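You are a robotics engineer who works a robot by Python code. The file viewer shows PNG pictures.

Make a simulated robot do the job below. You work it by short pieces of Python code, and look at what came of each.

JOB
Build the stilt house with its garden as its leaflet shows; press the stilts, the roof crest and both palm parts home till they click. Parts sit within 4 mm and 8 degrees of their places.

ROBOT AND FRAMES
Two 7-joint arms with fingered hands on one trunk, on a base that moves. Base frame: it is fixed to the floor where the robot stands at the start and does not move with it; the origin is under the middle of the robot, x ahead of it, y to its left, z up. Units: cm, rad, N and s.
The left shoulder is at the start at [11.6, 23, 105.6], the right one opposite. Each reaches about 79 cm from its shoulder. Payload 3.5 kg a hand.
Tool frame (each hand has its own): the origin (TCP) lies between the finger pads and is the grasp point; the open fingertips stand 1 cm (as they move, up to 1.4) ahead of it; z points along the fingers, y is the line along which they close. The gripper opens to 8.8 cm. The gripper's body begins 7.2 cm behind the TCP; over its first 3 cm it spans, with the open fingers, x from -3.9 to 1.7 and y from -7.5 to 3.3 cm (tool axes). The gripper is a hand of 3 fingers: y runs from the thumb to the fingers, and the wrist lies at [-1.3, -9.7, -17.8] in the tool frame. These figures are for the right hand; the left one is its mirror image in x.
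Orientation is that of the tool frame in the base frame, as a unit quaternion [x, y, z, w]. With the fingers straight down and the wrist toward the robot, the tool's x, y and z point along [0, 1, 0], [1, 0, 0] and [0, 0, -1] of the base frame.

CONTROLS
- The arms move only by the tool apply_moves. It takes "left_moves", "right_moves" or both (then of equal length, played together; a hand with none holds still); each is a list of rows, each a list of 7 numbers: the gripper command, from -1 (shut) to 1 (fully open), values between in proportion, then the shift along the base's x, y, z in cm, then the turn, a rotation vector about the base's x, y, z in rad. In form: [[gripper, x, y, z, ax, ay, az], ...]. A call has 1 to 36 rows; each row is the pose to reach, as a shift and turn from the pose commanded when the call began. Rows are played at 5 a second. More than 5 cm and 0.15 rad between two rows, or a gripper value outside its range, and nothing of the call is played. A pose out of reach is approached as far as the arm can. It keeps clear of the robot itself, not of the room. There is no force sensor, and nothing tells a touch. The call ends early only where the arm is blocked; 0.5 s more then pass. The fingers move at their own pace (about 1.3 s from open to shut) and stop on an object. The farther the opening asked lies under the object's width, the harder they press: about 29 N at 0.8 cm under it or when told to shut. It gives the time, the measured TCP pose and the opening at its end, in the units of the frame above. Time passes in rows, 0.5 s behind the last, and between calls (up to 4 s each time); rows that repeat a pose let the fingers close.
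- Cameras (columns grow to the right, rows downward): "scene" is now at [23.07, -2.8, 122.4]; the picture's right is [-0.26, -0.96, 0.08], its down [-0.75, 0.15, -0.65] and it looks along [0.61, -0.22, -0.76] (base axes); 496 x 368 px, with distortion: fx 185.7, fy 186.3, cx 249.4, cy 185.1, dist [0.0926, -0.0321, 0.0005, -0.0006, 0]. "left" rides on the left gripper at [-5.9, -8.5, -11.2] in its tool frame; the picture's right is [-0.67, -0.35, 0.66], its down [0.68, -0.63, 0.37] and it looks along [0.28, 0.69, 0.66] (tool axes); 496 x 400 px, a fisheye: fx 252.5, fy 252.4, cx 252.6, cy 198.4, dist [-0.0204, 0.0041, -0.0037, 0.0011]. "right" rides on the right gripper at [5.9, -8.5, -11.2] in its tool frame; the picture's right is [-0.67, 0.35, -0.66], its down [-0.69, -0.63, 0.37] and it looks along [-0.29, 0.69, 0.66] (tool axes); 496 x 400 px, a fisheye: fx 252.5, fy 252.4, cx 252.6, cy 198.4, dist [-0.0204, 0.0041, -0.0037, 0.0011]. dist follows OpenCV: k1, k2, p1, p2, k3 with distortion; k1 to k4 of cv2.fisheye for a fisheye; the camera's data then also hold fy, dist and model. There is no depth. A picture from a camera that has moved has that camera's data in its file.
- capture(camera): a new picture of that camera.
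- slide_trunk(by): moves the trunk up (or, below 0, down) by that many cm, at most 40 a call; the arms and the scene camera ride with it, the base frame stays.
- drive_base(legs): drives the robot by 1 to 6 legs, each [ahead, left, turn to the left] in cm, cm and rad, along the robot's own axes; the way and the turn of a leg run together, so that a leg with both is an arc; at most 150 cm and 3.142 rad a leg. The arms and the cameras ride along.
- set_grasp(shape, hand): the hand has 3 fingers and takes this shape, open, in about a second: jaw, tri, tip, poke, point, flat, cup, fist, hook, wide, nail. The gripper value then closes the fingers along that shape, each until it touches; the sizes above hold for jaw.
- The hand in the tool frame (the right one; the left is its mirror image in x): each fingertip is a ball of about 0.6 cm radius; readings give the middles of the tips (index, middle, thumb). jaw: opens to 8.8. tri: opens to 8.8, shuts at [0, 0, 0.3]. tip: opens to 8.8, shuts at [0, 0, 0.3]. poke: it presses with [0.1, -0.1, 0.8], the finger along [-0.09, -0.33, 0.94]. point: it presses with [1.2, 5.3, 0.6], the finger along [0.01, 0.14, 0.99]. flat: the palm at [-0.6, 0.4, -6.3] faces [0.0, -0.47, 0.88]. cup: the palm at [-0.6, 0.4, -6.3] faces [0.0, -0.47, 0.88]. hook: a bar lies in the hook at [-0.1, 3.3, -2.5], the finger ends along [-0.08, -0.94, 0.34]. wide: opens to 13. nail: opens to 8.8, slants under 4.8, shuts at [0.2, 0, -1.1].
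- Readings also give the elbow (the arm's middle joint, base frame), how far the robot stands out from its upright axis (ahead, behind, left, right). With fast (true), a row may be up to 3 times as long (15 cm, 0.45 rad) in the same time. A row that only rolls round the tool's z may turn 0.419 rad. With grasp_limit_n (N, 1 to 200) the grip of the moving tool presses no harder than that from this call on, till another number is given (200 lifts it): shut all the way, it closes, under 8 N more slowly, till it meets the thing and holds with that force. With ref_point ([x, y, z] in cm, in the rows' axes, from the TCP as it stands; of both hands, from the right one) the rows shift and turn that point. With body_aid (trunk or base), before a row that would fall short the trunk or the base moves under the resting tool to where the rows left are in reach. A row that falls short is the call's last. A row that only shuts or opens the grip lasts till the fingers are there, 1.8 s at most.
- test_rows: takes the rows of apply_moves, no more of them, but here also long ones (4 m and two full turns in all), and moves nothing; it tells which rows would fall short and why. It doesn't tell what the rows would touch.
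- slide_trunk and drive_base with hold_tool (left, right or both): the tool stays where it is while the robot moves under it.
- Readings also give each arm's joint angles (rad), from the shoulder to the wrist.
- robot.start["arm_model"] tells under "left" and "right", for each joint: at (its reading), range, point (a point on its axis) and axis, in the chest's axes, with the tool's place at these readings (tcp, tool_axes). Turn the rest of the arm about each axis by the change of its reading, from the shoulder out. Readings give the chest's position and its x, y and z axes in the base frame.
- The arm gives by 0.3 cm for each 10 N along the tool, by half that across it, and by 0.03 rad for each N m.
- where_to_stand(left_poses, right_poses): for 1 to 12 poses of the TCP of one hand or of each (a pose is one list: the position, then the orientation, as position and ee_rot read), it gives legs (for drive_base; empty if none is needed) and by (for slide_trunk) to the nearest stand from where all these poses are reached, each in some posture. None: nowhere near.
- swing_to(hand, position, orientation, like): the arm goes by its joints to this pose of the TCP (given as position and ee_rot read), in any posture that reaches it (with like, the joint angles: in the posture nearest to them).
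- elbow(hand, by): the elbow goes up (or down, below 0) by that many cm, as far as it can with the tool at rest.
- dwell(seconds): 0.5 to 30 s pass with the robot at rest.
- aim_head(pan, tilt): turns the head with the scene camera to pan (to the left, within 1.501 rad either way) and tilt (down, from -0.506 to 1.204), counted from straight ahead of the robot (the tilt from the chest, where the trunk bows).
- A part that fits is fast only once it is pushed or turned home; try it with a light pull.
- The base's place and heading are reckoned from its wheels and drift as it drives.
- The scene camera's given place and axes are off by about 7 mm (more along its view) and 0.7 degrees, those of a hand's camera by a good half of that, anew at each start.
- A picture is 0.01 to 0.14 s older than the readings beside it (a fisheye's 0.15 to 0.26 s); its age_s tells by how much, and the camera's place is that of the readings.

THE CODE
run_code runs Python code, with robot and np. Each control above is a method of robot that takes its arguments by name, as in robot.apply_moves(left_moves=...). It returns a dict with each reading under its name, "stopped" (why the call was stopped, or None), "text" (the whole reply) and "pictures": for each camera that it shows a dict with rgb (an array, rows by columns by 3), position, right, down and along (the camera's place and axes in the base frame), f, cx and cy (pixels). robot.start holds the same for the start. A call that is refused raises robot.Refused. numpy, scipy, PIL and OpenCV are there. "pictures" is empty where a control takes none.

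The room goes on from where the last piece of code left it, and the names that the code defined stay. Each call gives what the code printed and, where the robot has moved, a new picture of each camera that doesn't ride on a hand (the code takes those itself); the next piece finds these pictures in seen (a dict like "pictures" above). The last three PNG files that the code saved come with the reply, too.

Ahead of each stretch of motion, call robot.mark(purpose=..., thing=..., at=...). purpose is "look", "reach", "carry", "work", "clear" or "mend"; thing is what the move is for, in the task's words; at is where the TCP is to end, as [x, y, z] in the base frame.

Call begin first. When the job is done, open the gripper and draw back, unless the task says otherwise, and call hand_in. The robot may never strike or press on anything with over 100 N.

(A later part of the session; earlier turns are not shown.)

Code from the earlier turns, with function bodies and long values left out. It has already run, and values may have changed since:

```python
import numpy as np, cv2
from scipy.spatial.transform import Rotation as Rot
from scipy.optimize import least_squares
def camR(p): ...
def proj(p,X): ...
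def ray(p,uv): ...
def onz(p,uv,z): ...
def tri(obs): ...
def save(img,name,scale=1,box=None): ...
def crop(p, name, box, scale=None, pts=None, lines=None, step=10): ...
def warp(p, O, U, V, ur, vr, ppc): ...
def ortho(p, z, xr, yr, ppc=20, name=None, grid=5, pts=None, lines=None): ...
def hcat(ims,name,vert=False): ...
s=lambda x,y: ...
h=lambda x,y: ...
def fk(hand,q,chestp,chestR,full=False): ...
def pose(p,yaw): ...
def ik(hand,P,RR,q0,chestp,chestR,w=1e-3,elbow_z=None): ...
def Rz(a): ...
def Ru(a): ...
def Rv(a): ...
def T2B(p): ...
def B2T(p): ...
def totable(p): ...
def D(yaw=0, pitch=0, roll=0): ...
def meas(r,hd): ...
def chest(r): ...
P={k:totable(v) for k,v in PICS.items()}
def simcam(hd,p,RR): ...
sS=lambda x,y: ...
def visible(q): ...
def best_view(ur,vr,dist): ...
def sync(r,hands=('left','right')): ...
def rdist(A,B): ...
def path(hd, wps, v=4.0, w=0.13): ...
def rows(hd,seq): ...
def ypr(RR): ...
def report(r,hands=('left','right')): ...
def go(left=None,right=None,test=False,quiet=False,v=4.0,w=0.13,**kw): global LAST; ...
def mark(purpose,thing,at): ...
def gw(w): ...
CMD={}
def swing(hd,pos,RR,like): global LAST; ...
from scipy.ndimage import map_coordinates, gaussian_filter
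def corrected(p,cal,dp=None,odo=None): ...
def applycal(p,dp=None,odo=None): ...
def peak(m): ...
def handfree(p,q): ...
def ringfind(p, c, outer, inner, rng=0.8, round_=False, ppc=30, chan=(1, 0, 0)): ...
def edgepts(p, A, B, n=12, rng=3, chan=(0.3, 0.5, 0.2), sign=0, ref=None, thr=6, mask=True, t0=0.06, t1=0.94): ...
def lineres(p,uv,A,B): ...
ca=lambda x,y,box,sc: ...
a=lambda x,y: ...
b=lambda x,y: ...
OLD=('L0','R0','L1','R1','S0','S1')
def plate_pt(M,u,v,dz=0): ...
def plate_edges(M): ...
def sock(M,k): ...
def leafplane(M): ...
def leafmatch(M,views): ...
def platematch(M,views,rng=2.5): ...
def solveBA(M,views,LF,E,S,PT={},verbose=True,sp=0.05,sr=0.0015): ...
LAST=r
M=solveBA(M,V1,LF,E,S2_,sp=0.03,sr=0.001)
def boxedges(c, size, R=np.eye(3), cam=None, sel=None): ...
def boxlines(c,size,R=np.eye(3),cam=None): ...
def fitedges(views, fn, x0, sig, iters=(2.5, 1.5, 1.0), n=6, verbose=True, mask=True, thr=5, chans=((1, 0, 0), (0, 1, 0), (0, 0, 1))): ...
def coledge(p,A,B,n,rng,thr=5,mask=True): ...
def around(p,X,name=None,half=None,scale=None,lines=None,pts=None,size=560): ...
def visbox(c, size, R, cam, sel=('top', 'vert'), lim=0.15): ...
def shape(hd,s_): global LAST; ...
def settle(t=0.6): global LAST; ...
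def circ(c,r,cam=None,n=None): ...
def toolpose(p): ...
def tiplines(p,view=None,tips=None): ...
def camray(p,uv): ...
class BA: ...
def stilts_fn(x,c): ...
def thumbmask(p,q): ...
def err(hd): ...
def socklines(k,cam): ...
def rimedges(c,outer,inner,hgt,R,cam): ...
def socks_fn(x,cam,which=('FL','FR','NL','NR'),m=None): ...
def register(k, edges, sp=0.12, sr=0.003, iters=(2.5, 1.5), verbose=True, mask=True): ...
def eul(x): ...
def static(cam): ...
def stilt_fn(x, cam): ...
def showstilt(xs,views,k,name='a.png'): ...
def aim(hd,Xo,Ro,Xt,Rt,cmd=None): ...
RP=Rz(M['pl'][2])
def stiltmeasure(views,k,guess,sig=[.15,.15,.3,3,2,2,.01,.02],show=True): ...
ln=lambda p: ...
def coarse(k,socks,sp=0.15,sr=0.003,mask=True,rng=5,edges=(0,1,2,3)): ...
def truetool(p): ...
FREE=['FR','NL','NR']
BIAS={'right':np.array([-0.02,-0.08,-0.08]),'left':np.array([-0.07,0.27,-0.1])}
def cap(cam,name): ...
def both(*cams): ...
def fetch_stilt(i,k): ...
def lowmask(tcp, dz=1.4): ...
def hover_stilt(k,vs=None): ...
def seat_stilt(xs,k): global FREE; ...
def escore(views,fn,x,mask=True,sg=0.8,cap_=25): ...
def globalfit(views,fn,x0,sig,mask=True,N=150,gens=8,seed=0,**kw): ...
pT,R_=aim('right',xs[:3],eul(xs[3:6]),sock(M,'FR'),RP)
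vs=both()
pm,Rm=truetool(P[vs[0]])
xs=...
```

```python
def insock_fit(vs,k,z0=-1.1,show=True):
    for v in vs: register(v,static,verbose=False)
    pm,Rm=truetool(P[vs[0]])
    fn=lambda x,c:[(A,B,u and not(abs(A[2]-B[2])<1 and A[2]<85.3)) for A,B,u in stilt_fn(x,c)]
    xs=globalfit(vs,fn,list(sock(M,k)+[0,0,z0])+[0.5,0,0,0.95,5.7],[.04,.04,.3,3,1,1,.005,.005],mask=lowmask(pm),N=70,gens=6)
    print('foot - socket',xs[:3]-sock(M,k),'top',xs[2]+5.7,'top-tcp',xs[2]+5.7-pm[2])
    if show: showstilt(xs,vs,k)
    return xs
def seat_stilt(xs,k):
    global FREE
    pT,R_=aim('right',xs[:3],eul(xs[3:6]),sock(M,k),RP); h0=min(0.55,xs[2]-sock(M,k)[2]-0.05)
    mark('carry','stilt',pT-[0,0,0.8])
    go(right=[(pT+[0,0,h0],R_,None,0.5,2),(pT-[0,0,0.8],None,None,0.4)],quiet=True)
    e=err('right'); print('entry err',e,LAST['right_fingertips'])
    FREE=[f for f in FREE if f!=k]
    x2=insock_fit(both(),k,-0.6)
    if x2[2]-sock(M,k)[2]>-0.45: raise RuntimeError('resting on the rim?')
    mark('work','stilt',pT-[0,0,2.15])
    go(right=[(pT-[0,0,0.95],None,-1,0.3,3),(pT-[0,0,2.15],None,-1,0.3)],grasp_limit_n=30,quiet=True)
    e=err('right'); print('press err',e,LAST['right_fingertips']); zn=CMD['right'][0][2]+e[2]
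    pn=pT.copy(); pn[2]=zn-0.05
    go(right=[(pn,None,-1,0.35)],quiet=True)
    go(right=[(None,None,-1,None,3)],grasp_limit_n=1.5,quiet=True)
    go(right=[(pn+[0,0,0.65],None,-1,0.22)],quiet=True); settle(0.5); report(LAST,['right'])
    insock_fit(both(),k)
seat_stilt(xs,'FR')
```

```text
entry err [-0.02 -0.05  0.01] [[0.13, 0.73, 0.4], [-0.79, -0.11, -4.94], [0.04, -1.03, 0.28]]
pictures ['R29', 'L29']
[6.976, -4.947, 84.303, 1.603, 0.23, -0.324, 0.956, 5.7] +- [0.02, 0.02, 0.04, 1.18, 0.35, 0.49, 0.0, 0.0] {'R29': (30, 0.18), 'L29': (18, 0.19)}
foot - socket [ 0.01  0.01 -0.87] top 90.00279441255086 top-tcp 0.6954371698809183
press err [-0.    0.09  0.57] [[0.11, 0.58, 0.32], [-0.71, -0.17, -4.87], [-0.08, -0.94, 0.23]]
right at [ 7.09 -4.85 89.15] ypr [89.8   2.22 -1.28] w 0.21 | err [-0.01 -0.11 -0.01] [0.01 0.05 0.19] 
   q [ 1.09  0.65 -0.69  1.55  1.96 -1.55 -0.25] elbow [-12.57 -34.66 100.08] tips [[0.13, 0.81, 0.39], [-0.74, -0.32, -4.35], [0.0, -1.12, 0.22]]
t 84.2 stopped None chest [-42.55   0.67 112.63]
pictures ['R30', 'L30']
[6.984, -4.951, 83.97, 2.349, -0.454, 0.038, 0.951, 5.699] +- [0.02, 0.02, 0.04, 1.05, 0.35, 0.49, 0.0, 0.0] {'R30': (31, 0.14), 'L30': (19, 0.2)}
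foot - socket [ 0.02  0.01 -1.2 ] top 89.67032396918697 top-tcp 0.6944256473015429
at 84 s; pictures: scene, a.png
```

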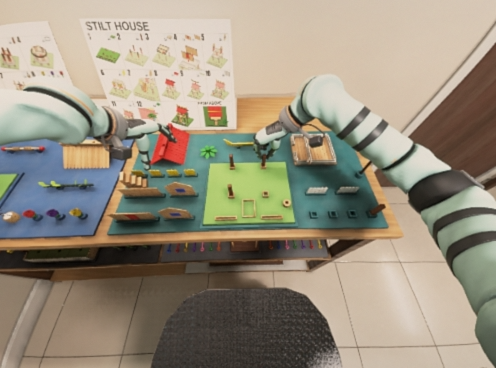

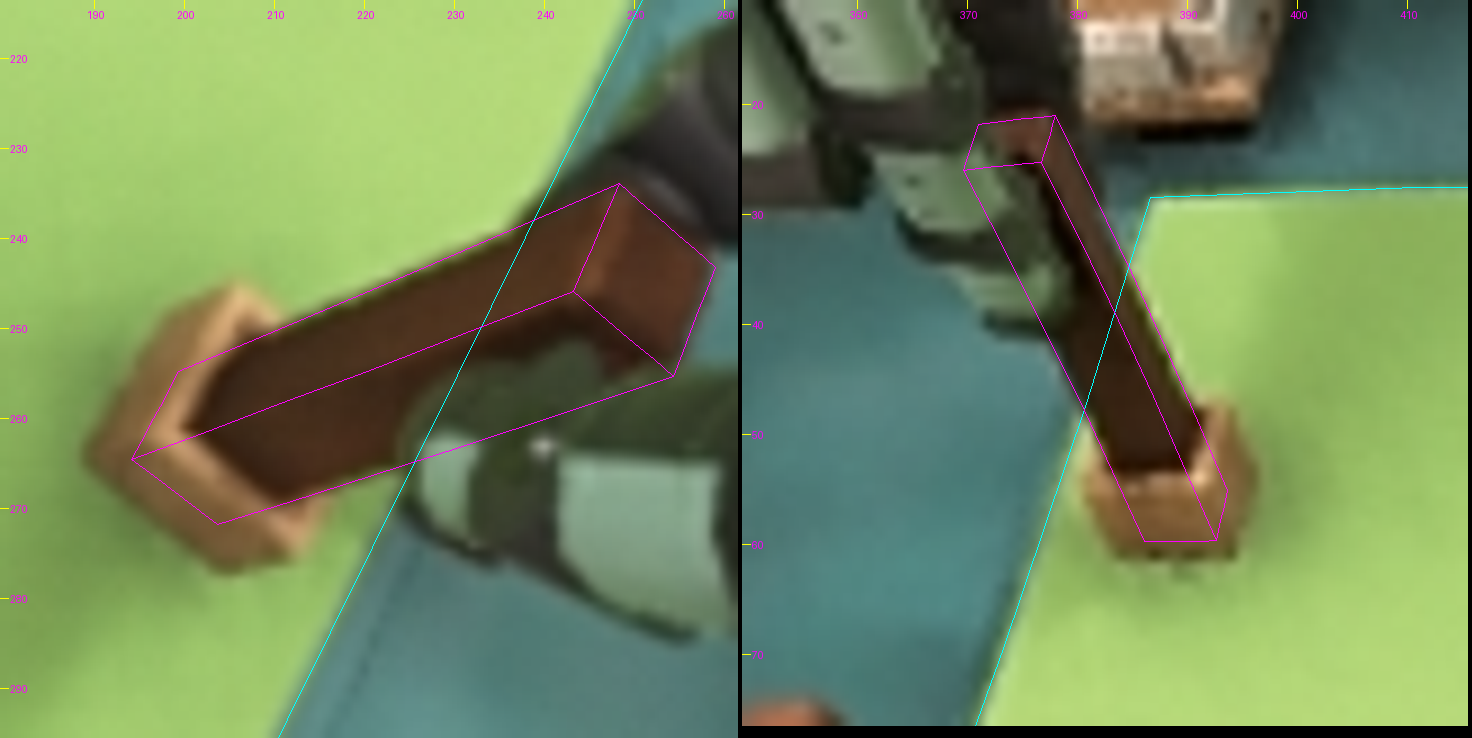

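```python
def hover_stilt(k,vs=None):
    vs=vs or both()
    for v in vs: register(v,static)
    pm,Rm=truetool(P[vs[0]])
    xs=globalfit(vs,stilt_fn,list(pm+[-0.1,0,0.8-5.7])+[0.5,0,0,0.95,5.7],[.2,.2,.12,4,2,2,.005,.005],mask=lowmask(pm),N=120,gens=6)
    print('foot - socket',xs[:3]-sock(M,k)); showstilt(xs,vs,k); return xs
def fetch_stilt(i,k):
    x=M['stilts']; G=np.array([x[2*i]+0.08,x[2*i+1]+0.05,x[8]-0.8]); R=D(90.3)
    p0=CMD['right'][0]
    mark('clear','stilt',p0+[0,0,3.2])
    go(right=[(None,None,gw(2.4))],grasp_limit_n=20,quiet=True)
    mark('reach','stilt',G)
    go(right=[(p0+[0,0,3.0],None,None,1.5),(p0+[-1,-2,4.3],None,None,3),(G+[0.5,1.5,5.0],R,None,4.5),(G+[0,0,2.5],None,None,3),(G,None,None,1.25)],quiet=True)
    mark('work','stilt',G)
    go(right=[(None,None,-1)],grasp_limit_n=8)
    T=sock(M,k)+[0.12,0.12,0]; T[2]=90.9
    mark('carry','stilt',T)
    go(right=[(G+[0,0,2.2],None,None,1.2),(G+[0.6,1.2,5.5],None,None,3.5),(T+[-0.5,-1.5,1.8],D(89.8,0.6),None,4),(T,None,None,1.3)],quiet=True); settle(); report(LAST,['right'])
    return hover_stilt(k)
xs=fetch_stilt(3,'NR')
```

```text
right at [ -8.41 -32.99  87.55] ypr [90.12  0.14  0.34] w 0.8 | err [ 0.06 -0.16 -0.07] [ 0.13  0.34 -0.18] 
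   q [ 0.2   1.34 -0.07  1.96  2.4  -1.61 -0.7 ] elbow [-34.15 -52.66 104.98] tips [[0.19, 0.86, 0.25], [-0.69, -0.34, -4.42], [0.01, -0.95, 0.18]]
t 91.3 stopped None chest [-42.82   0.43 112.61]
right at [-3.03 -4.78 90.96] ypr [89.78  0.59  0.19] w 0.77 | err [-0.1   0.14  0.06] [-0.01  0.19 -0.02] 
   q [ 1.01  0.79 -0.73  2.    1.92 -1.53  0.07] elbow [-14.59 -39.32 100.77] tips [[0.19, 0.86, 0.25], [-0.68, -0.19, -4.97], [0.1, -0.93, 0.23]]
t 95.0 stopped None chest [-42.78   0.56 112.66]
pictures ['R31', 'L31']
   true-cmd [-0.06 -0.02 -0.04] read-cmd [0.13 0.07 0.  ]
reg R31 [-0.16 -0.1  -0.03] [-0.86  1.38  1.98] 76 med 0.21
   true-cmd [-0.1   0.28 -0.12] read-cmd [ 0.08  0.27 -0.11]
reg L31 [-0.14  0.03  0.03] [-1.42  3.33 -0.4 ] 48 med 0.14
[-3.178, -5.058, 85.95, -0.657, 0.071, -0.946, 0.951, 5.698] +- [0.02, 0.02, 0.03, 1.59, 0.22, 0.33, 0.0, 0.0] {'R31': (32, 0.12), 'L31': (10, 0.18)}
foot - socket [-0.13 -0.01  0.78]
at 95 s; pictures: scene, a.png
```

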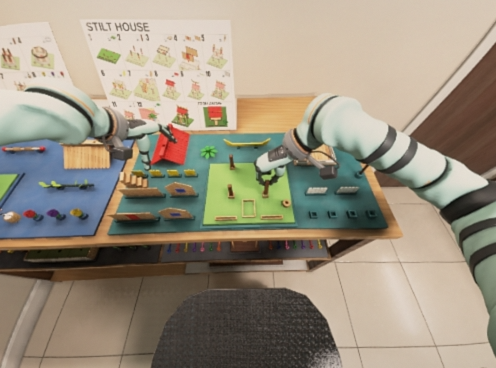

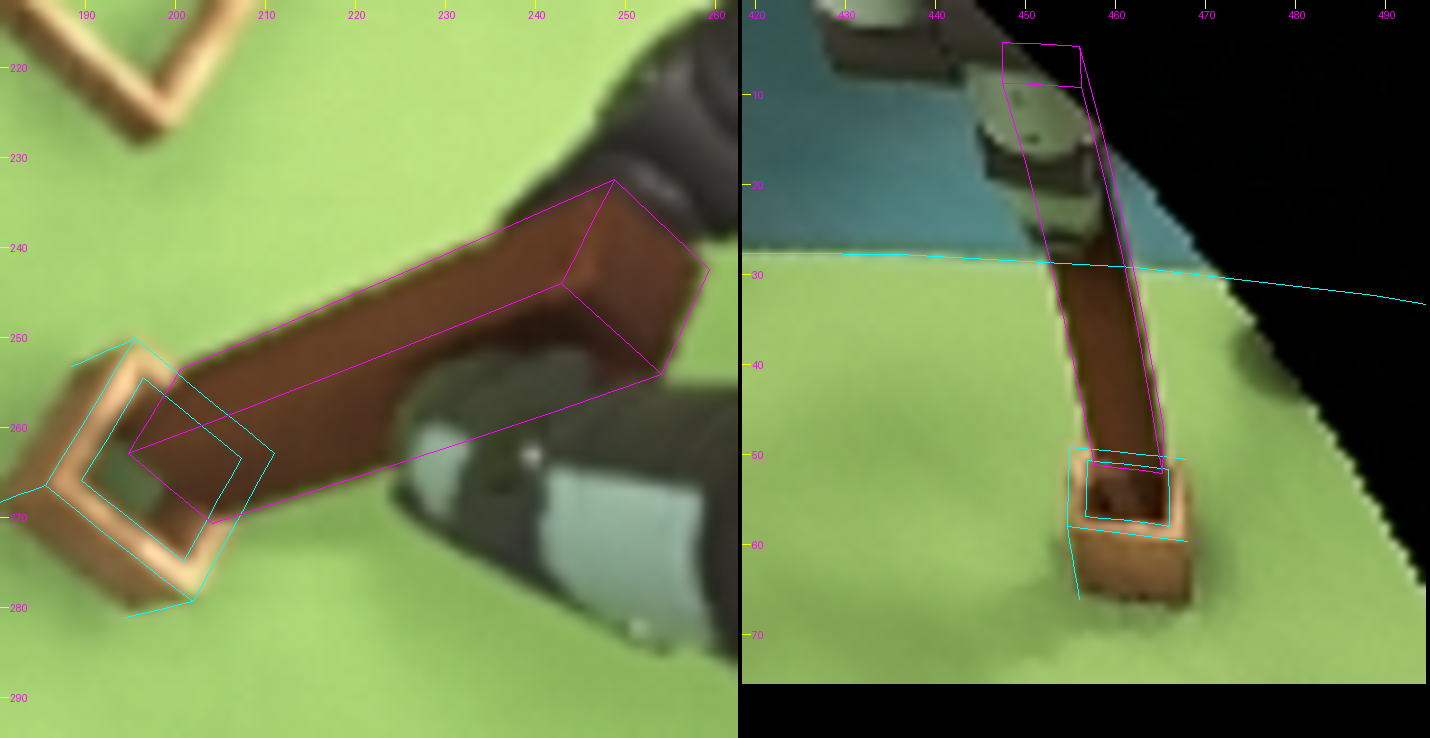

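```python
seat_stilt(xs,'NR')
```

```text
entry err [-0.01 -0.05  0.09] [[0.19, 0.86, 0.25], [-0.68, -0.19, -4.97], [0.1, -0.93, 0.23]]
pictures ['R32', 'L32']
[-3.065, -5.032, 84.449, -0.46, 0.117, -0.73, 0.952, 5.701] +- [0.02, 0.03, 0.06, 1.38, 0.38, 0.58, 0.0, 0.0] {'R32': (28, 0.18), 'L32': (5, 0.1)}
foot - socket [-0.01  0.01 -0.72] top 90.14942883306382 top-tcp 0.7296985967310832
press err [0.03 0.11 0.65] [[0.09, 0.69, 0.35], [-0.7, -0.16, -4.91], [0.15, -0.79, 0.16]]
right at [-2.71 -4.89 89.13] ypr [90.69  1.39  0.25] w 0.72 | err [ 0.11  0.09 -0.09] [-0.16  0.33 -0.26] 
   q [ 0.97  0.77 -0.71  1.98  1.89 -1.52  0.01] elbow [-15.18 -38.99  98.91] tips [[0.07, 0.92, 0.35], [-0.72, -0.27, -4.33], [0.01, -1.04, 0.22]]
t 101.6 stopped None chest [-42.68   0.58 112.67]
pictures ['R33', 'L33']
[-3.041, -5.03, 83.932, 0.372, 0.094, -0.993, 0.953, 5.7] +- [0.02, 0.03, 0.06, 1.08, 0.4, 0.62, 0.0, 0.0] {'R33': (26, 0.15), 'L33': (5, 0.24)}
foot - socket [ 0.01  0.01 -1.24] top 89.63178534992491 top-tcp 0.5059060697149249
at 102 s; pictures: scene, a.png
```

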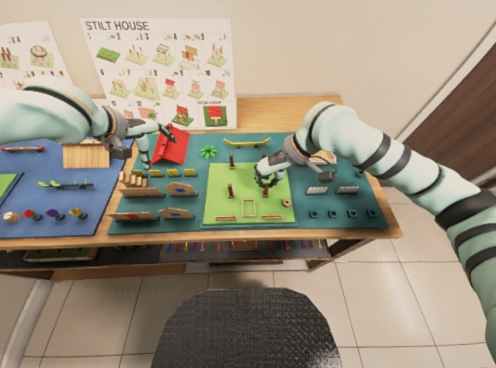

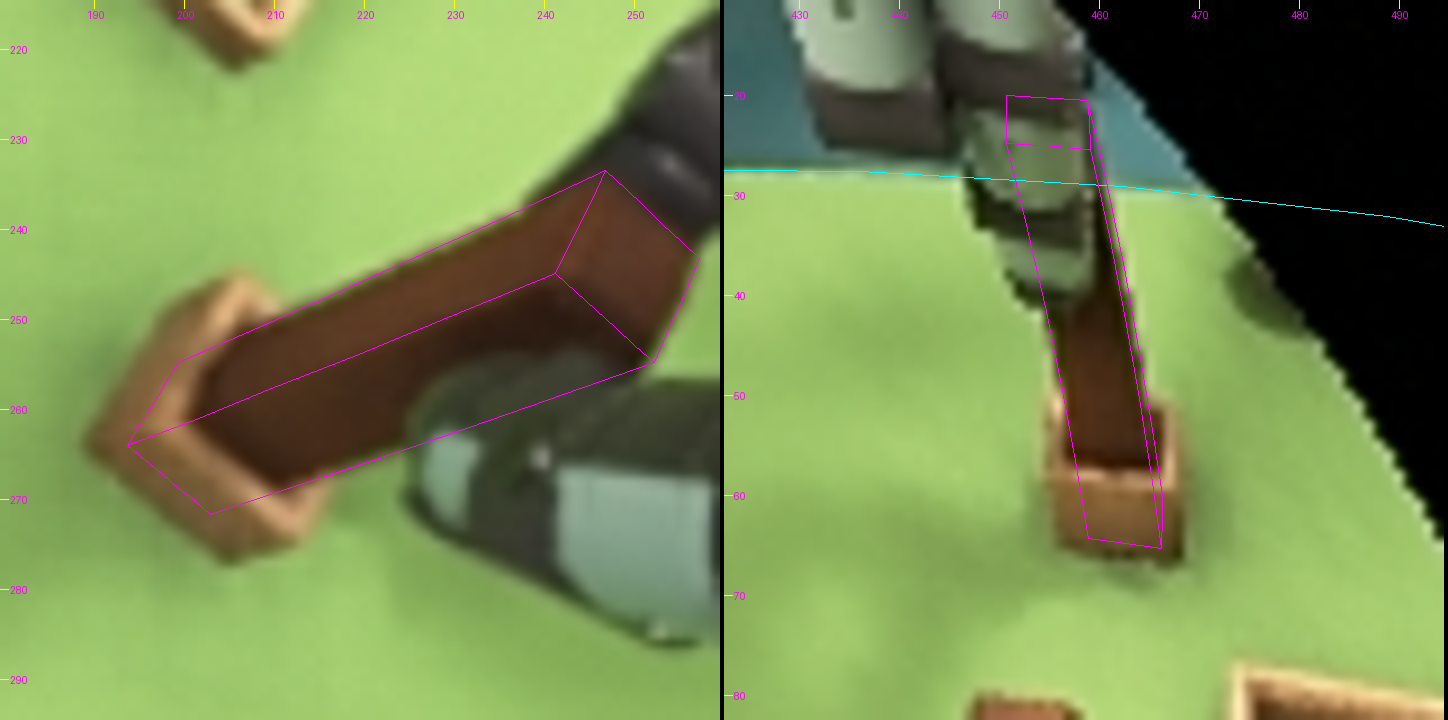

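```python
dk=np.array([[10,-15,84],[22,-15,84],[10,-29,84],[22,-29,84]])
ims=[around(P[k],dk,size=500) for k in('R3b','R2','L2','R4','L21','S3')]
hcat([hcat(ims[:3],None),hcat(ims[3:],None)],'a.png',True)
ims=[ortho(P[k],84.5,(7,25),(-31,-11),34,grid=1) for k in('R3b','L2')]; hcat(ims,'b.png')
crop(P['L3'],'c.png',(355,40,470,150),9)
```

```text
at 102 s; pictures: a.png, b.png, c.png
```

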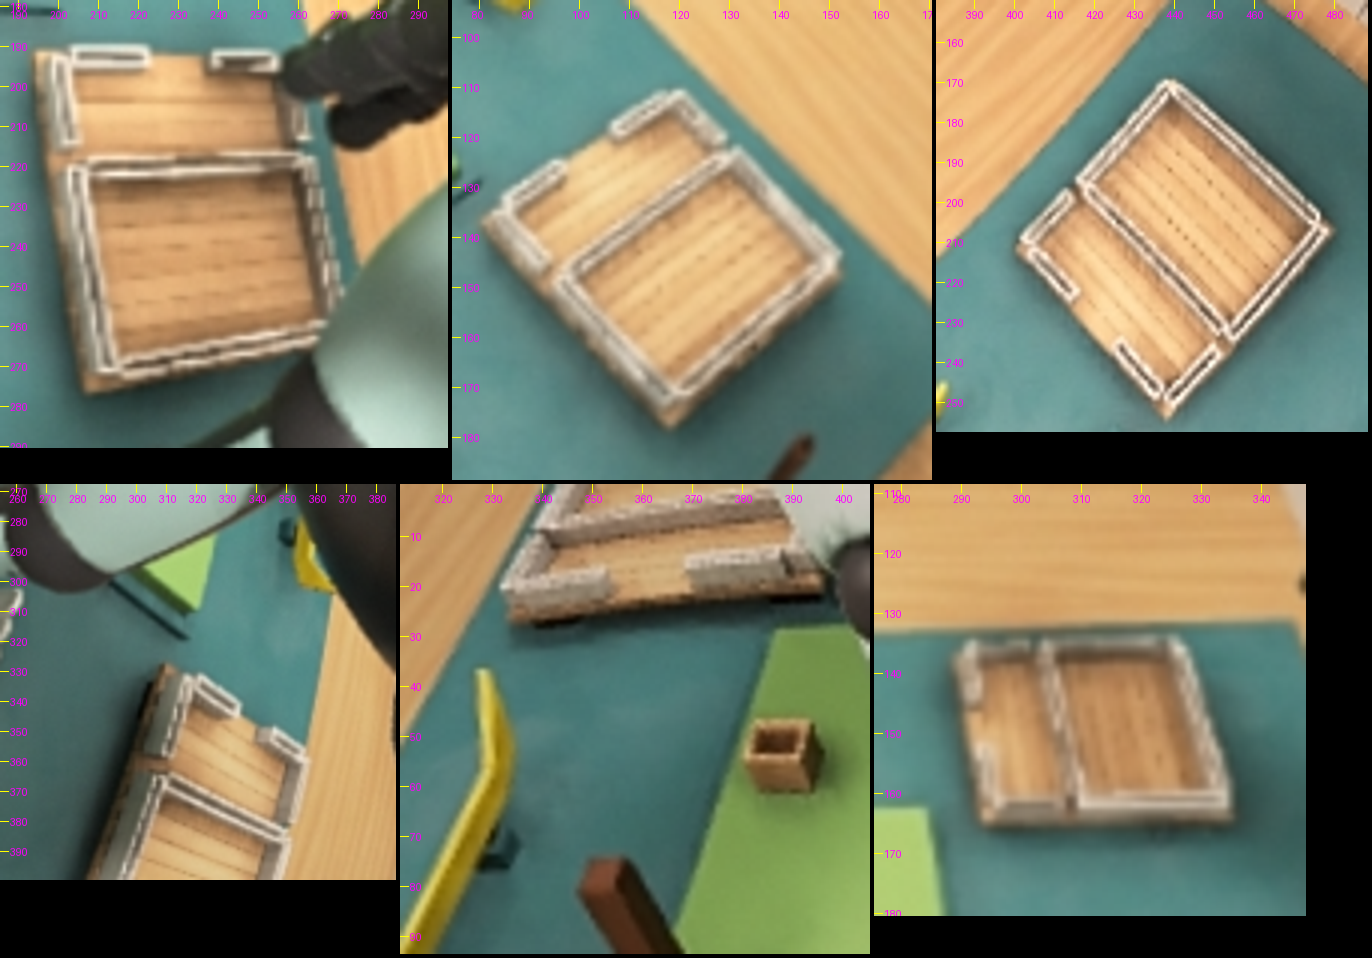

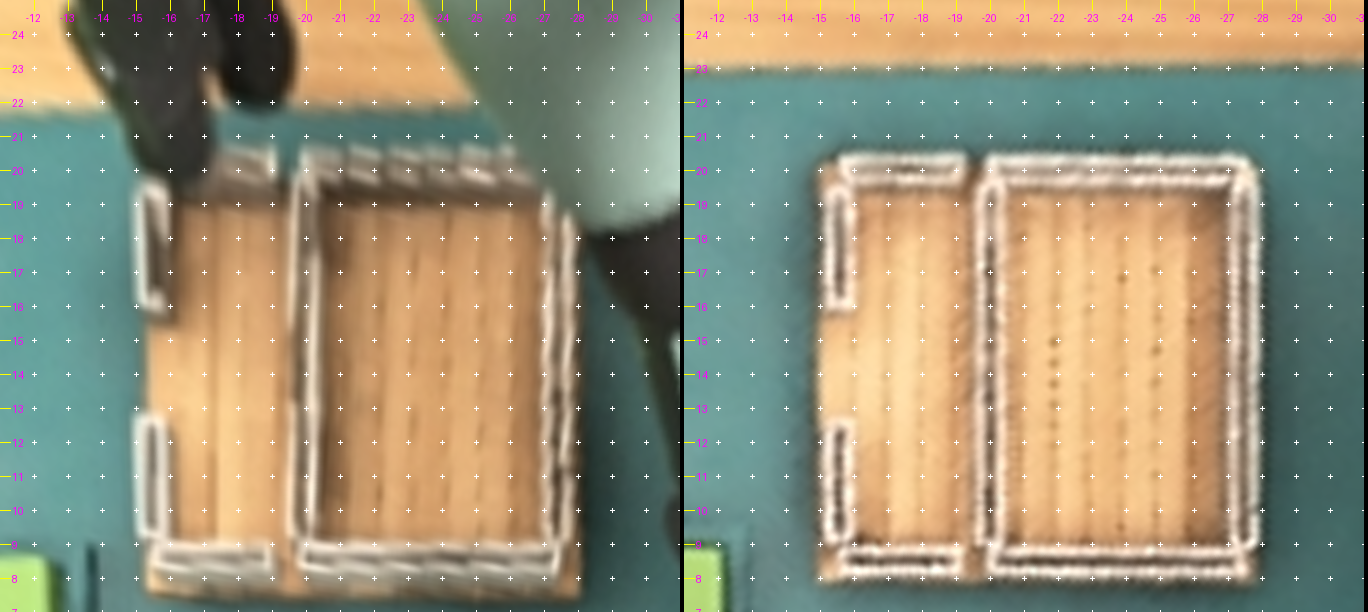

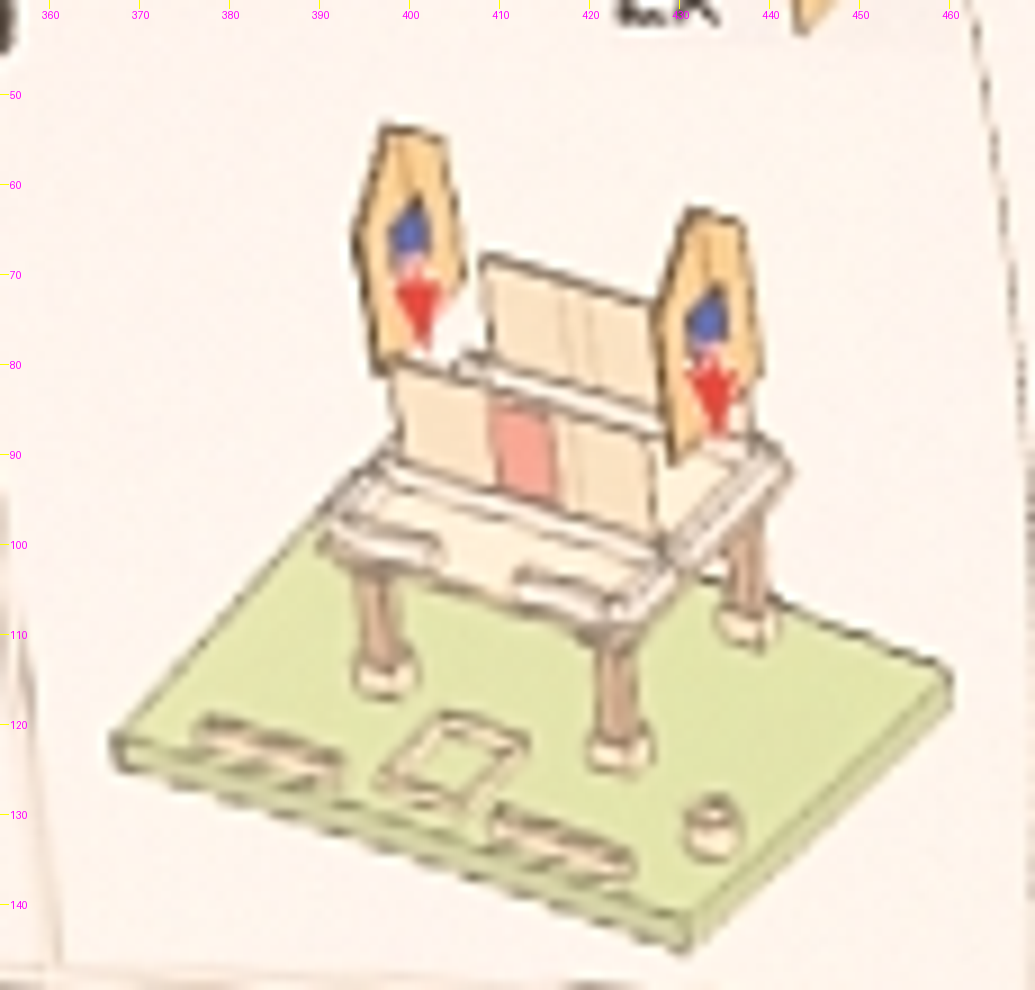

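```python
cp,cR=chest(LAST); qr=np.array(LAST['right_joint angles'])
def tik(hd,pos,RR,q0=None,ez=104):
    q,e,er,pp=ik(hd,np.array(pos,float),RR,np.array(LAST[hd+'_joint angles']) if q0 is None else np.array(q0,float),cp,cR,elbow_z=ez)
    print(hd,np.array(pos),ypr(RR),q,'%.1f %.2f'%(e,er),'elbow',pp[3],'reach %.1f'%np.linalg.norm(pp[5]-pp[1])); return q
for rl in(-20,0,20):
    tik('right',(14.25,-23.7,84.5),D(-90,0,rl),[1.4,.6,-1.4,1.2,1.8,-1.7,2.6])
    tik('right',(4.2,-0.2,91.5),D(0,0,rl),[1.4,.6,-1.2,1.8,1.5,-1.9,2.2])
    tik('right',(14.25,-23.7,84.5),D(90,0,rl),[1.4,.8,-1.2,1.2,2.5,-1.4,-1])
    tik('right',(4.2,-0.2,91.5),D(180,0,rl),[1.4,.6,-1.2,1.2,2.5,-1.4,-2])
p0=CMD['right'][0]
go(right=[(p0+[0,0,4],None,None),((10,-18,97),D(10),None),((14.25,-23.7,92),D(-90),None),((14.25,-23.7,84.5),None,None)],test=True)
```

```text
right [ 14.25 -23.7   84.5 ] [-90.  -0. -20.] [ 1.37  0.3  -0.65  0.55  1.58 -2.8   2.94] 0.0 0.00 elbow [ -8.21 -22.42 104.19] reach 58.1
right [ 4.2 -0.2 91.5] [  0.  -0. -20.] [ 1.38  0.36 -1.09  1.75  1.65 -2.65  2.33] 0.0 0.00 elbow [ -8.27 -23.53 104.01] reach 42.1
right [ 14.25 -23.7   84.5 ] [ 90.  -0. -20.] [ 1.01  1.02 -0.83  1.37  2.11 -1.15 -1.08] 0.0 0.00 elbow [-17.29 -43.85 104.01] reach 49.2
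right [ 4.2 -0.2 91.5] [180.  -0. -20.] [ 1.36  0.31 -0.71  1.01  2.8  -2.63 -1.17] 0.0 0.00 elbow [ -8.25 -22.82 104.08] reach 54.2
right [ 14.25 -23.7   84.5 ] [-90.  -0.   0.] [ 1.81  0.63 -2.04  1.18  2.13 -1.76  2.99] 0.0 0.00 elbow [ -7.31 -28.15 116.85] reach 52.0
right [ 4.2 -0.2 91.5] [ 0. -0.  0.] [ 1.31  0.54 -1.04  1.92  1.39 -2.14  2.16] 0.0 0.00 elbow [ -9.05 -29.48 104.  ] reach 38.4
right [ 14.25 -23.7   84.5 ] [90. -0.  0.] [ 1.16  0.82 -0.79  0.95  2.33 -1.67 -0.87] 0.0 0.00 elbow [-12.74 -38.27 104.02] reach 54.8
right [ 4.2 -0.2 91.5] [180.  -0.   0.] [ 1.56  0.28 -1.05  0.9   2.85 -2.59 -1.08] 0.1 0.05 elbow [ -7.25 -19.66 108.78] reach 55.3
right [ 14.25 -23.7   84.5 ] [-90.  -0.  20.] [ 2.09  0.51 -2.56  1.4   2.13 -1.12  2.99] 0.4 0.16 elbow [ -8.1  -23.38 123.41] reach 48.7
right [ 4.2 -0.2 91.5] [ 0. -0. 20.] [ 1.23  0.73 -1.04  2.04  1.17 -1.62  2.09] 0.0 0.00 elbow [-11.14 -35.38 104.  ] reach 35.6
right [ 14.25 -23.7   84.5 ] [90. -0. 20.] [ 1.45  0.54 -1.22  0.2   2.85 -2.04 -0.87] 0.4 0.07 elbow [ -7.87 -28.13 107.31] reach 59.0
right [ 4.2 -0.2 91.5] [180.  -0.  20.] [ 1.67  0.2  -1.24  0.84  2.85 -2.63 -0.91] 0.4 0.18 elbow [ -7.55 -16.11 110.77] reach 56.0
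28 rows: right hand would fall short: row 26, 27, 28 (row 26: the arm is stretched; short by 0.5 cm and 2.374 rad; another posture of the arm reaches the last pose; with body_aid the robot looks for a place from which the rows are in reach)
right fingertips at the last pose, as now bent (base frame): [[85.8, -49.6, 84.1], [84.8, -48.5, 88.8], [85.4, -47.6, 84.3]]
at 102 s; pictures: scene
```

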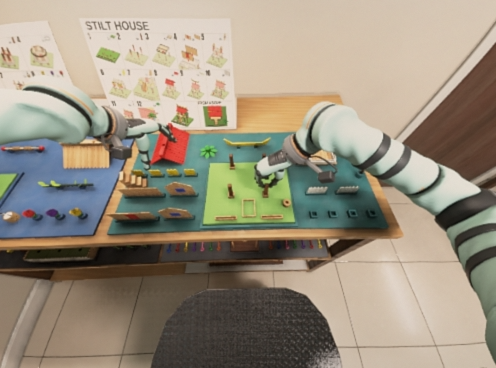

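```python
for rl in(0,-8,-15):
    go(right=[(p0+[0,0,4],None,None),((10,-18,97),D(10),None),((14.25,-23.7,92),D(-88,0,rl),None),((14.25,-23.7,84.5),None,None)],test=True)
    tik('right',(14.25,-23.7,84.5),D(-90,0,rl),[1.4,.6,-1.4,1.2,1.8,-1.7,2.6],ez=112)
```

```text
28 rows: every row is in reach
right fingertips at the last pose, as now bent (base frame): [[85.8, -49.6, 84.1], [84.8, -48.5, 88.8], [85.4, -47.6, 84.3]]
right [ 14.25 -23.7   84.5 ] [-90.  -0.   0.] [ 1.81  0.63 -2.04  1.18  2.13 -1.75  2.99] 0.0 0.00 elbow [ -7.31 -28.1  116.92] reach 52.0
28 rows: every row is in reach
right fingertips at the last pose, as now bent (base frame): [[85.8, -49.6, 84.1], [85.4, -48.4, 88.8], [85.4, -47.6, 84.3]]
right [ 14.25 -23.7   84.5 ] [-90.  -0.  -8.] [ 1.63  0.61 -1.68  0.99  2.11 -2.13  2.98] 0.0 0.00 elbow [ -7.31 -28.57 112.  ] reach 54.3
28 rows: every row is in reach
right fingertips at the last pose, as now bent (base frame): [[85.7, -49.6, 84.1], [86.0, -48.3, 88.8], [85.4, -47.6, 84.3]]
right [ 14.25 -23.7   84.5 ] [-90.  -0. -15.] [ 1.67  0.5  -1.83  0.78  2.29 -2.13  2.8 ] 0.0 0.00 elbow [ -6.84 -25.27 111.98] reach 56.5
at 102 s; pictures: scene
```

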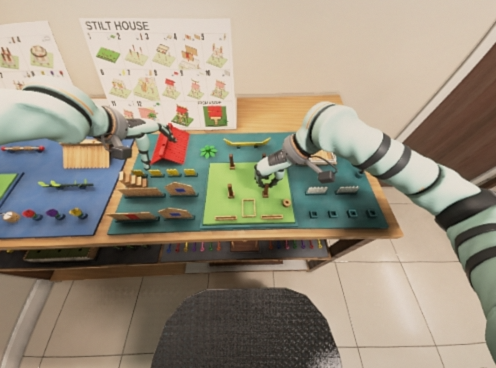

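```python
p0=CMD['right'][0].copy()
mark('clear','stilt',p0+[0,0,3.2])
go(right=[(None,None,gw(2.4))],grasp_limit_n=20,quiet=True)
mark('reach','deck',(14.25,-23.7,90))
go(right=[(p0+[0,0,3.2],None,None,1.6),((0,-12,95),D(55),gw(6),3.5),((4,-19,95),D(10),1)],quiet=True,w=0.145)
shape('right','wide'); cap('right','R34')
gww=lambda w:2*w/13-1
go(right=[((11,-22.5,93.5),D(-55),gww(11)),((14.25,-23.7,90),D(-89.5),gww(10.2))],w=0.145); settle(); report(LAST,['right'])
vs=both(); save(P[vs[0]]['rgb'],'r0.png',2); save(P['R34']['rgb'],'r1.png',2)
```

```text
right at [  4.06 -18.97  95.04] ypr [10.05 -0.21 -0.3 ] w 12.6 | err [0.06 0.03 0.04] [-0.33  0.15  0.05] 
   q [ 1.04  1.17 -0.72  2.2   1.46 -1.69  1.51] elbow [-18.85 -46.52 107.72] tips [[0.48, 6.98, -1.07], [-0.95, 6.92, -0.95], [-0.25, -6.97, -1.17]]
t 106.9 stopped None chest [-42.8    0.49 112.7 ]
right at [ 14.27 -23.55  89.98] ypr [-89.19  -0.01  -0.11] w 10.14 | err [ 0.02  0.15 -0.02] [0.01 0.11 0.31] 
   q [ 1.92  0.71 -2.01  1.27  2.2  -1.86  3.02] elbow [ -8.26 -29.32 120.73] tips [[0.54, 5.67, -0.07], [-0.89, 5.58, -0.1], [0.02, -5.61, -0.19]]
t 110.0 stopped None chest [-42.69   0.61 112.78]
right at [ 14.19 -23.61  89.9 ] ypr [-89.31  -0.02  -0.23] w 10.28 | err [-0.06  0.09 -0.1 ] [0.01 0.23 0.19] 
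   q [ 1.91  0.7  -2.01  1.27  2.2  -1.86  3.02] elbow [ -8.26 -29.32 120.73] tips [[0.58, 5.7, -0.13], [-0.91, 5.7, -0.07], [0.01, -5.68, -0.3]]
t 110.6 stopped None chest [-42.71   0.6  112.78]
pictures ['R34', 'L34']
at 111 s; pictures: scene, r0.png, r1.png
```

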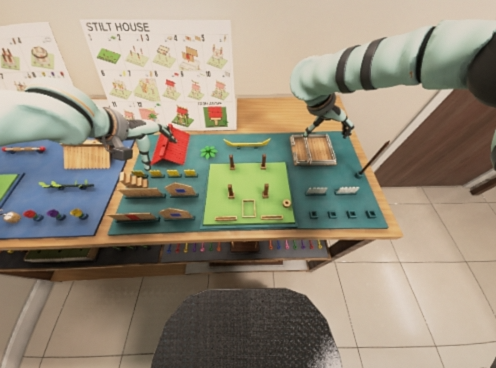

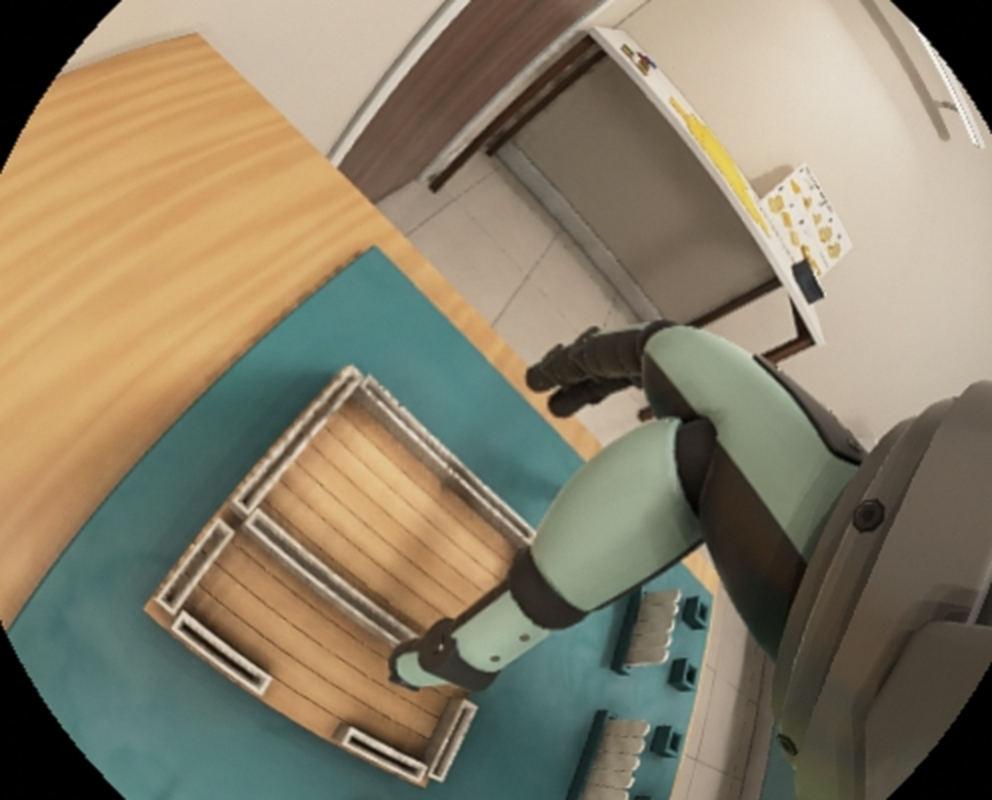

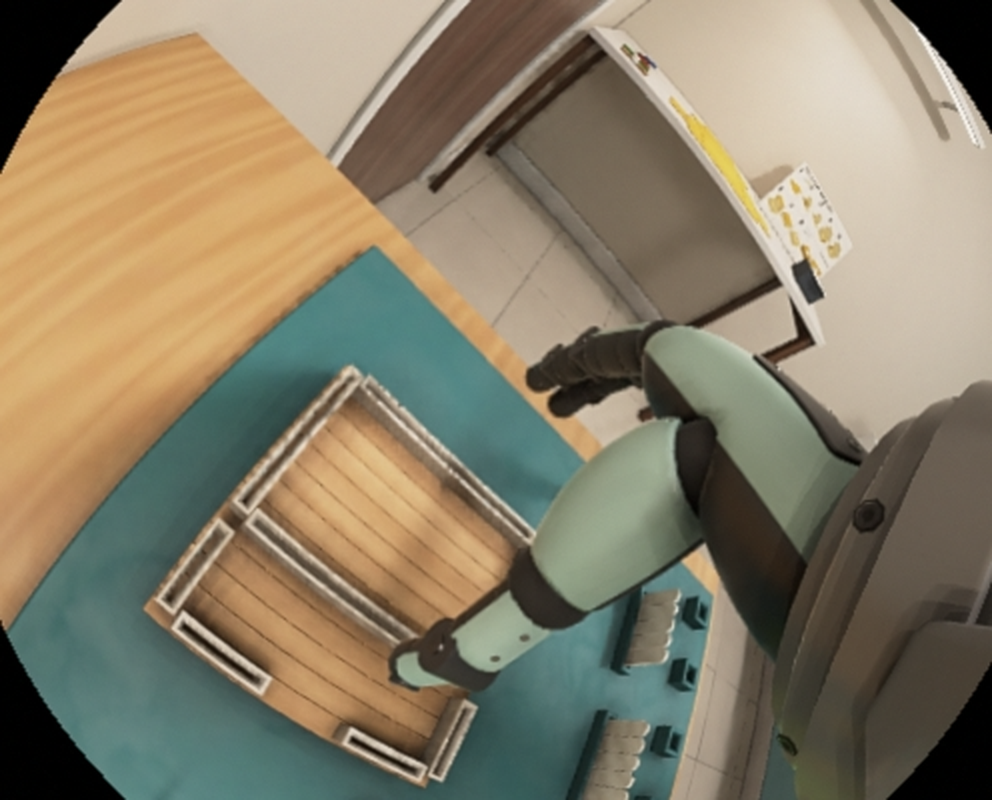

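```python
lib11=r'''
def ridgepts(p,A,B,rng,chan=(0,0.2,0.8),mask=True,thr=12,n=10):
    A=np.asarray(A,float);B=np.asarray(B,float); out=[]; key='_r%s'%(chan,)
    if key not in p:
        from scipy.ndimage import spline_filter
        p[key]=spline_filter(gaussian_filter(p['rgb'].astype(float)@np.array(chan,float),0.45))
    L=np.linalg.norm(proj(p,A)-proj(p,B)); n=int(np.clip(L/3,1,n)); m=min(0.45,2.2/max(L,1e-3))
    for t in (np.linspace(m,1-m,n) if n>1 else [0.5]):
        X=A+(B-A)*t; q=proj(p,X); d=proj(p,X+(B-A)*0.01)-q; d/=np.linalg.norm(d); nn=np.array([-d[1],d[0]])
        if (X-p['position'])@p['along']<0.2*np.linalg.norm(X-p['position']): continue
        if not(3<q[0]<p['rgb'].shape[1]-4 and 3<q[1]<p['rgb'].shape[0]-4): continue
        if p['cam']!='scene' and np.hypot(q[0]-250,q[1]-199)>274: continue
        if mask is True and not handfree(p,q): continue
        if callable(mask) and not mask(p,q): continue
        s=np.arange(-rng-1.5,rng+1.51,0.1); prof=0
        for k in(-1.2,0,1.2):
            pp=q+k*d+s[:,None]*nn; prof=prof+map_coordinates(p[key],[pp[:,1],pp[:,0]],order=3,mode='nearest',prefilter=False)/3
        cv_=prof[15:-15]-0.5*(prof[:-30]+prof[30:]); ss=s[15:-15]
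        pk=[i for i in range(1,len(ss)-1) if cv_[i]>=cv_[i-1] and cv_[i]>cv_[i+1] and cv_[i]>thr]
        if pk:
            i=max(pk,key=lambda i:cv_[i]*np.exp(-0.5*(ss[i]/rng)**2)); out.append(q+ss[i]*nn)
    return np.array(out).reshape(-1,2)
def fitmix(views,fn,x0,sig,iters=(2.0,1.4,1.0),mask=True,verbose=True,free=None,xp=None):
    # fn(x,cam) -> list of (A,B,use,kind) ; kind 'r' = bright line, 'e' = edge. free: {view:(sp,sr)} extra camera shift
    x=np.array(x0,float); xp=x.copy() if xp is None else np.array(xp,float); sig=np.array(sig,float); nx=len(x); free=free or {}
    dd={k:np.zeros(6) for k in free}
    def cams(dd):
        C={}
        for k in views:
            p=P[k]
            if k in dd:
                p=dict(p); d=dd[k]; p['position']=p['position']+d[:3]; p['right'],p['down'],p['along']=(Rot.from_rotvec(d[3:]).as_matrix()@camR(p)).T
            C[k]=p
        return C
    sg=np.concatenate([sig]+[[free[k][0]]*3+[free[k][1]]*3 for k in free]); z0=np.concatenate([xp]+[np.zeros(6) for k in free]); z=np.concatenate([x]+[dd[k] for k in free])
    un=lambda z:(z[:nx],{k:z[nx+6*i:nx+6*i+6] for i,k in enumerate(free)})
    for rng in iters:
        x,dd=un(z); C=cams(dd); obs={}
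        for k in views:
            I=[];Rr=[]
            for i,e in enumerate(fn(x,C[k])):
                if not e[2]: continue
                uv=ridgepts(C[k],e[0],e[1],rng,mask=mask) if len(e)>3 and e[3]=='r' else coledge(C[k],e[0],e[1],5,rng,6,mask)
                if len(uv): I+=[i]*len(uv); Rr.append(camray(P[k],uv))
            if I: obs[k]=(np.array(I),np.concatenate(Rr))
        def res(z):
            x,dd=un(z); C=cams(dd); r={}
            for k,(I,Rr) in obs.items():
                ed=fn(x,C[k]); A=np.array([e[0] for e in ed])[I]; B=np.array([e[1] for e in ed])[I]; pos=C[k]['position']
                n=np.cross(A-pos,B-pos); n/=np.linalg.norm(n,axis=1,keepdims=True); r[k]=((Rr@camR(C[k]).T)*n).sum(1)*C[k]['f']
            return r
        def f(z):
            w=np.concatenate(list(res(z).values()))/0.4; return np.concatenate([np.sign(w)*np.sqrt(2*np.log1p(w*w/2)+1e-14),(z-z0)/sg])
        o=least_squares(f,z,x_scale=sg,max_nfev=15); z=o.x
    x,dd=un(z); sd=np.sqrt(np.diag(np.linalg.pinv(o.jac.T@o.jac)))[:nx]
    if verbose: print(np.round(x,3).tolist(),'\n  +-',np.round(sd,2).tolist(),'\n  ',{k:(len(v),round(float(np.median(abs(v))),2)) for k,v in res(z).items()},{k:(d[:3],d[3:]*1000) for k,d in dd.items()})
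    for k,d in dd.items():
        dp=M.get('d'+k,np.zeros(6))+d; M['d'+k]=dp; applycal(P[k],dp,M['odo'] if k in OLD else None)
    return x
def overlay(views,fn,x,name='a.png',size=750,pad=10,pts=None,allv=False):
    ims=[]
    for k in views:
        ed=[e for e in fn(x,P[k]) if allv or e[2]]; X=np.array([e[0] for e in ed]+[e[1] for e in ed]) if pts is None else np.array(pts)
        q=proj(P[k],X); half=min((q.max(0)-q.min(0)).max()/2+pad,180)
        ims.append(around(P[k],X,half=half,lines=[(np.array(e[:2]),(255,0,255) if e[2] else (0,160,255)) for e in ed],size=size))
    if len(ims)>2: n=(len(ims)+1)//2; hcat([hcat(ims[:n],None),hcat(ims[n:],None)],name,True)
    else: hcat(ims,name)
def rect(a0,a1,b0,b1,z=0): 
    c=[np.array([a0,b0,z]),np.array([a1,b0,z]),np.array([a1,b1,z]),np.array([a0,b1,z])]; return [(c[i],c[(i+1)%4]) for i in range(4)]
def deckslots(g):
    am,ab,Lm,bg,g0,g1,bp,p0,p1,af,f0,f1,hw=g[:13]
    return {'mid':(am-hw,am+hw,-Lm,Lm),'back':(ab-hw,ab+hw,-Lm,Lm),'gL':(g0,g1,bg-hw,bg+hw),'gR':(g0,g1,-bg-hw,-bg+hw),
     'pL':(p0,p1,bp-hw,bp+hw),'pR':(p0,p1,-bp-hw,-bp+hw),'fL':(af-hw,af+hw,f0,f1),'fR':(af-hw,af+hw,-f1,-f0)}
def deck_edges(pose,g,cam,slots=None):
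    c=np.asarray(pose[:3]); R=eul(pose[3:6]); out=[]; hr,ts,sa,sb=g[13:17]
    for n,r_ in deckslots(g).items():
        for A,B in rect(*r_): out.append((c+R@A,c+R@B,slots is None or n in slots,'r'))
    d=(cam['position']-c)@R
    for (A,B),(A2,B2),nrm,off in zip(rect(-sa,sa,-sb,sb,-hr),rect(-sa,sa,-sb,sb,-hr-ts),([0,-1,0],[1,0,0],[0,1,0],[-1,0,0]),(sb,sa,sb,sa)):
        s_=(d@nrm-off)/np.linalg.norm(d)
        out.append((c+R@A,c+R@B,s_>0.3,'e')); out.append((c+R@A2,c+R@B2,s_>0.15,'e'))
    return out
'''
exec(lib11); open('lib11.py','w').write(lib11)
def cmdprior(k,w=0.75):
    # camera shift that moves the read pose toward the commanded one
    p=P[k]; dp=np.zeros(6); dp[:3]=w*(p['cmd'][0]+BIAS[p['cam']]-toolpose(p)[0]); M['d'+k]=dp; applycal(p,dp); return dp
print(cmdprior('R34'))
g0=[-1.45,6.05,5.35,5.72,-1.6,6.1,5.72,-5.8,-2.3,-5.88,1.65,5.15,0.3,0.8,0.5,6.45,6.2]
x0=[14.25,-21.45,84.5,-89.5,0,0]+g0
sg=[.3,.3,.3,1,.1,.1]+[.2]*12+[.05,.2,.2,.2,.2]
fn=lambda x,c:deck_edges(x[:6],x[6:],c)
overlay(['R34','R4'],fn,np.array(x0))
```

```text
[-0.03 -0.26 -0.1   0.    0.    0.  ]
at 111 s; pictures: a.png
```

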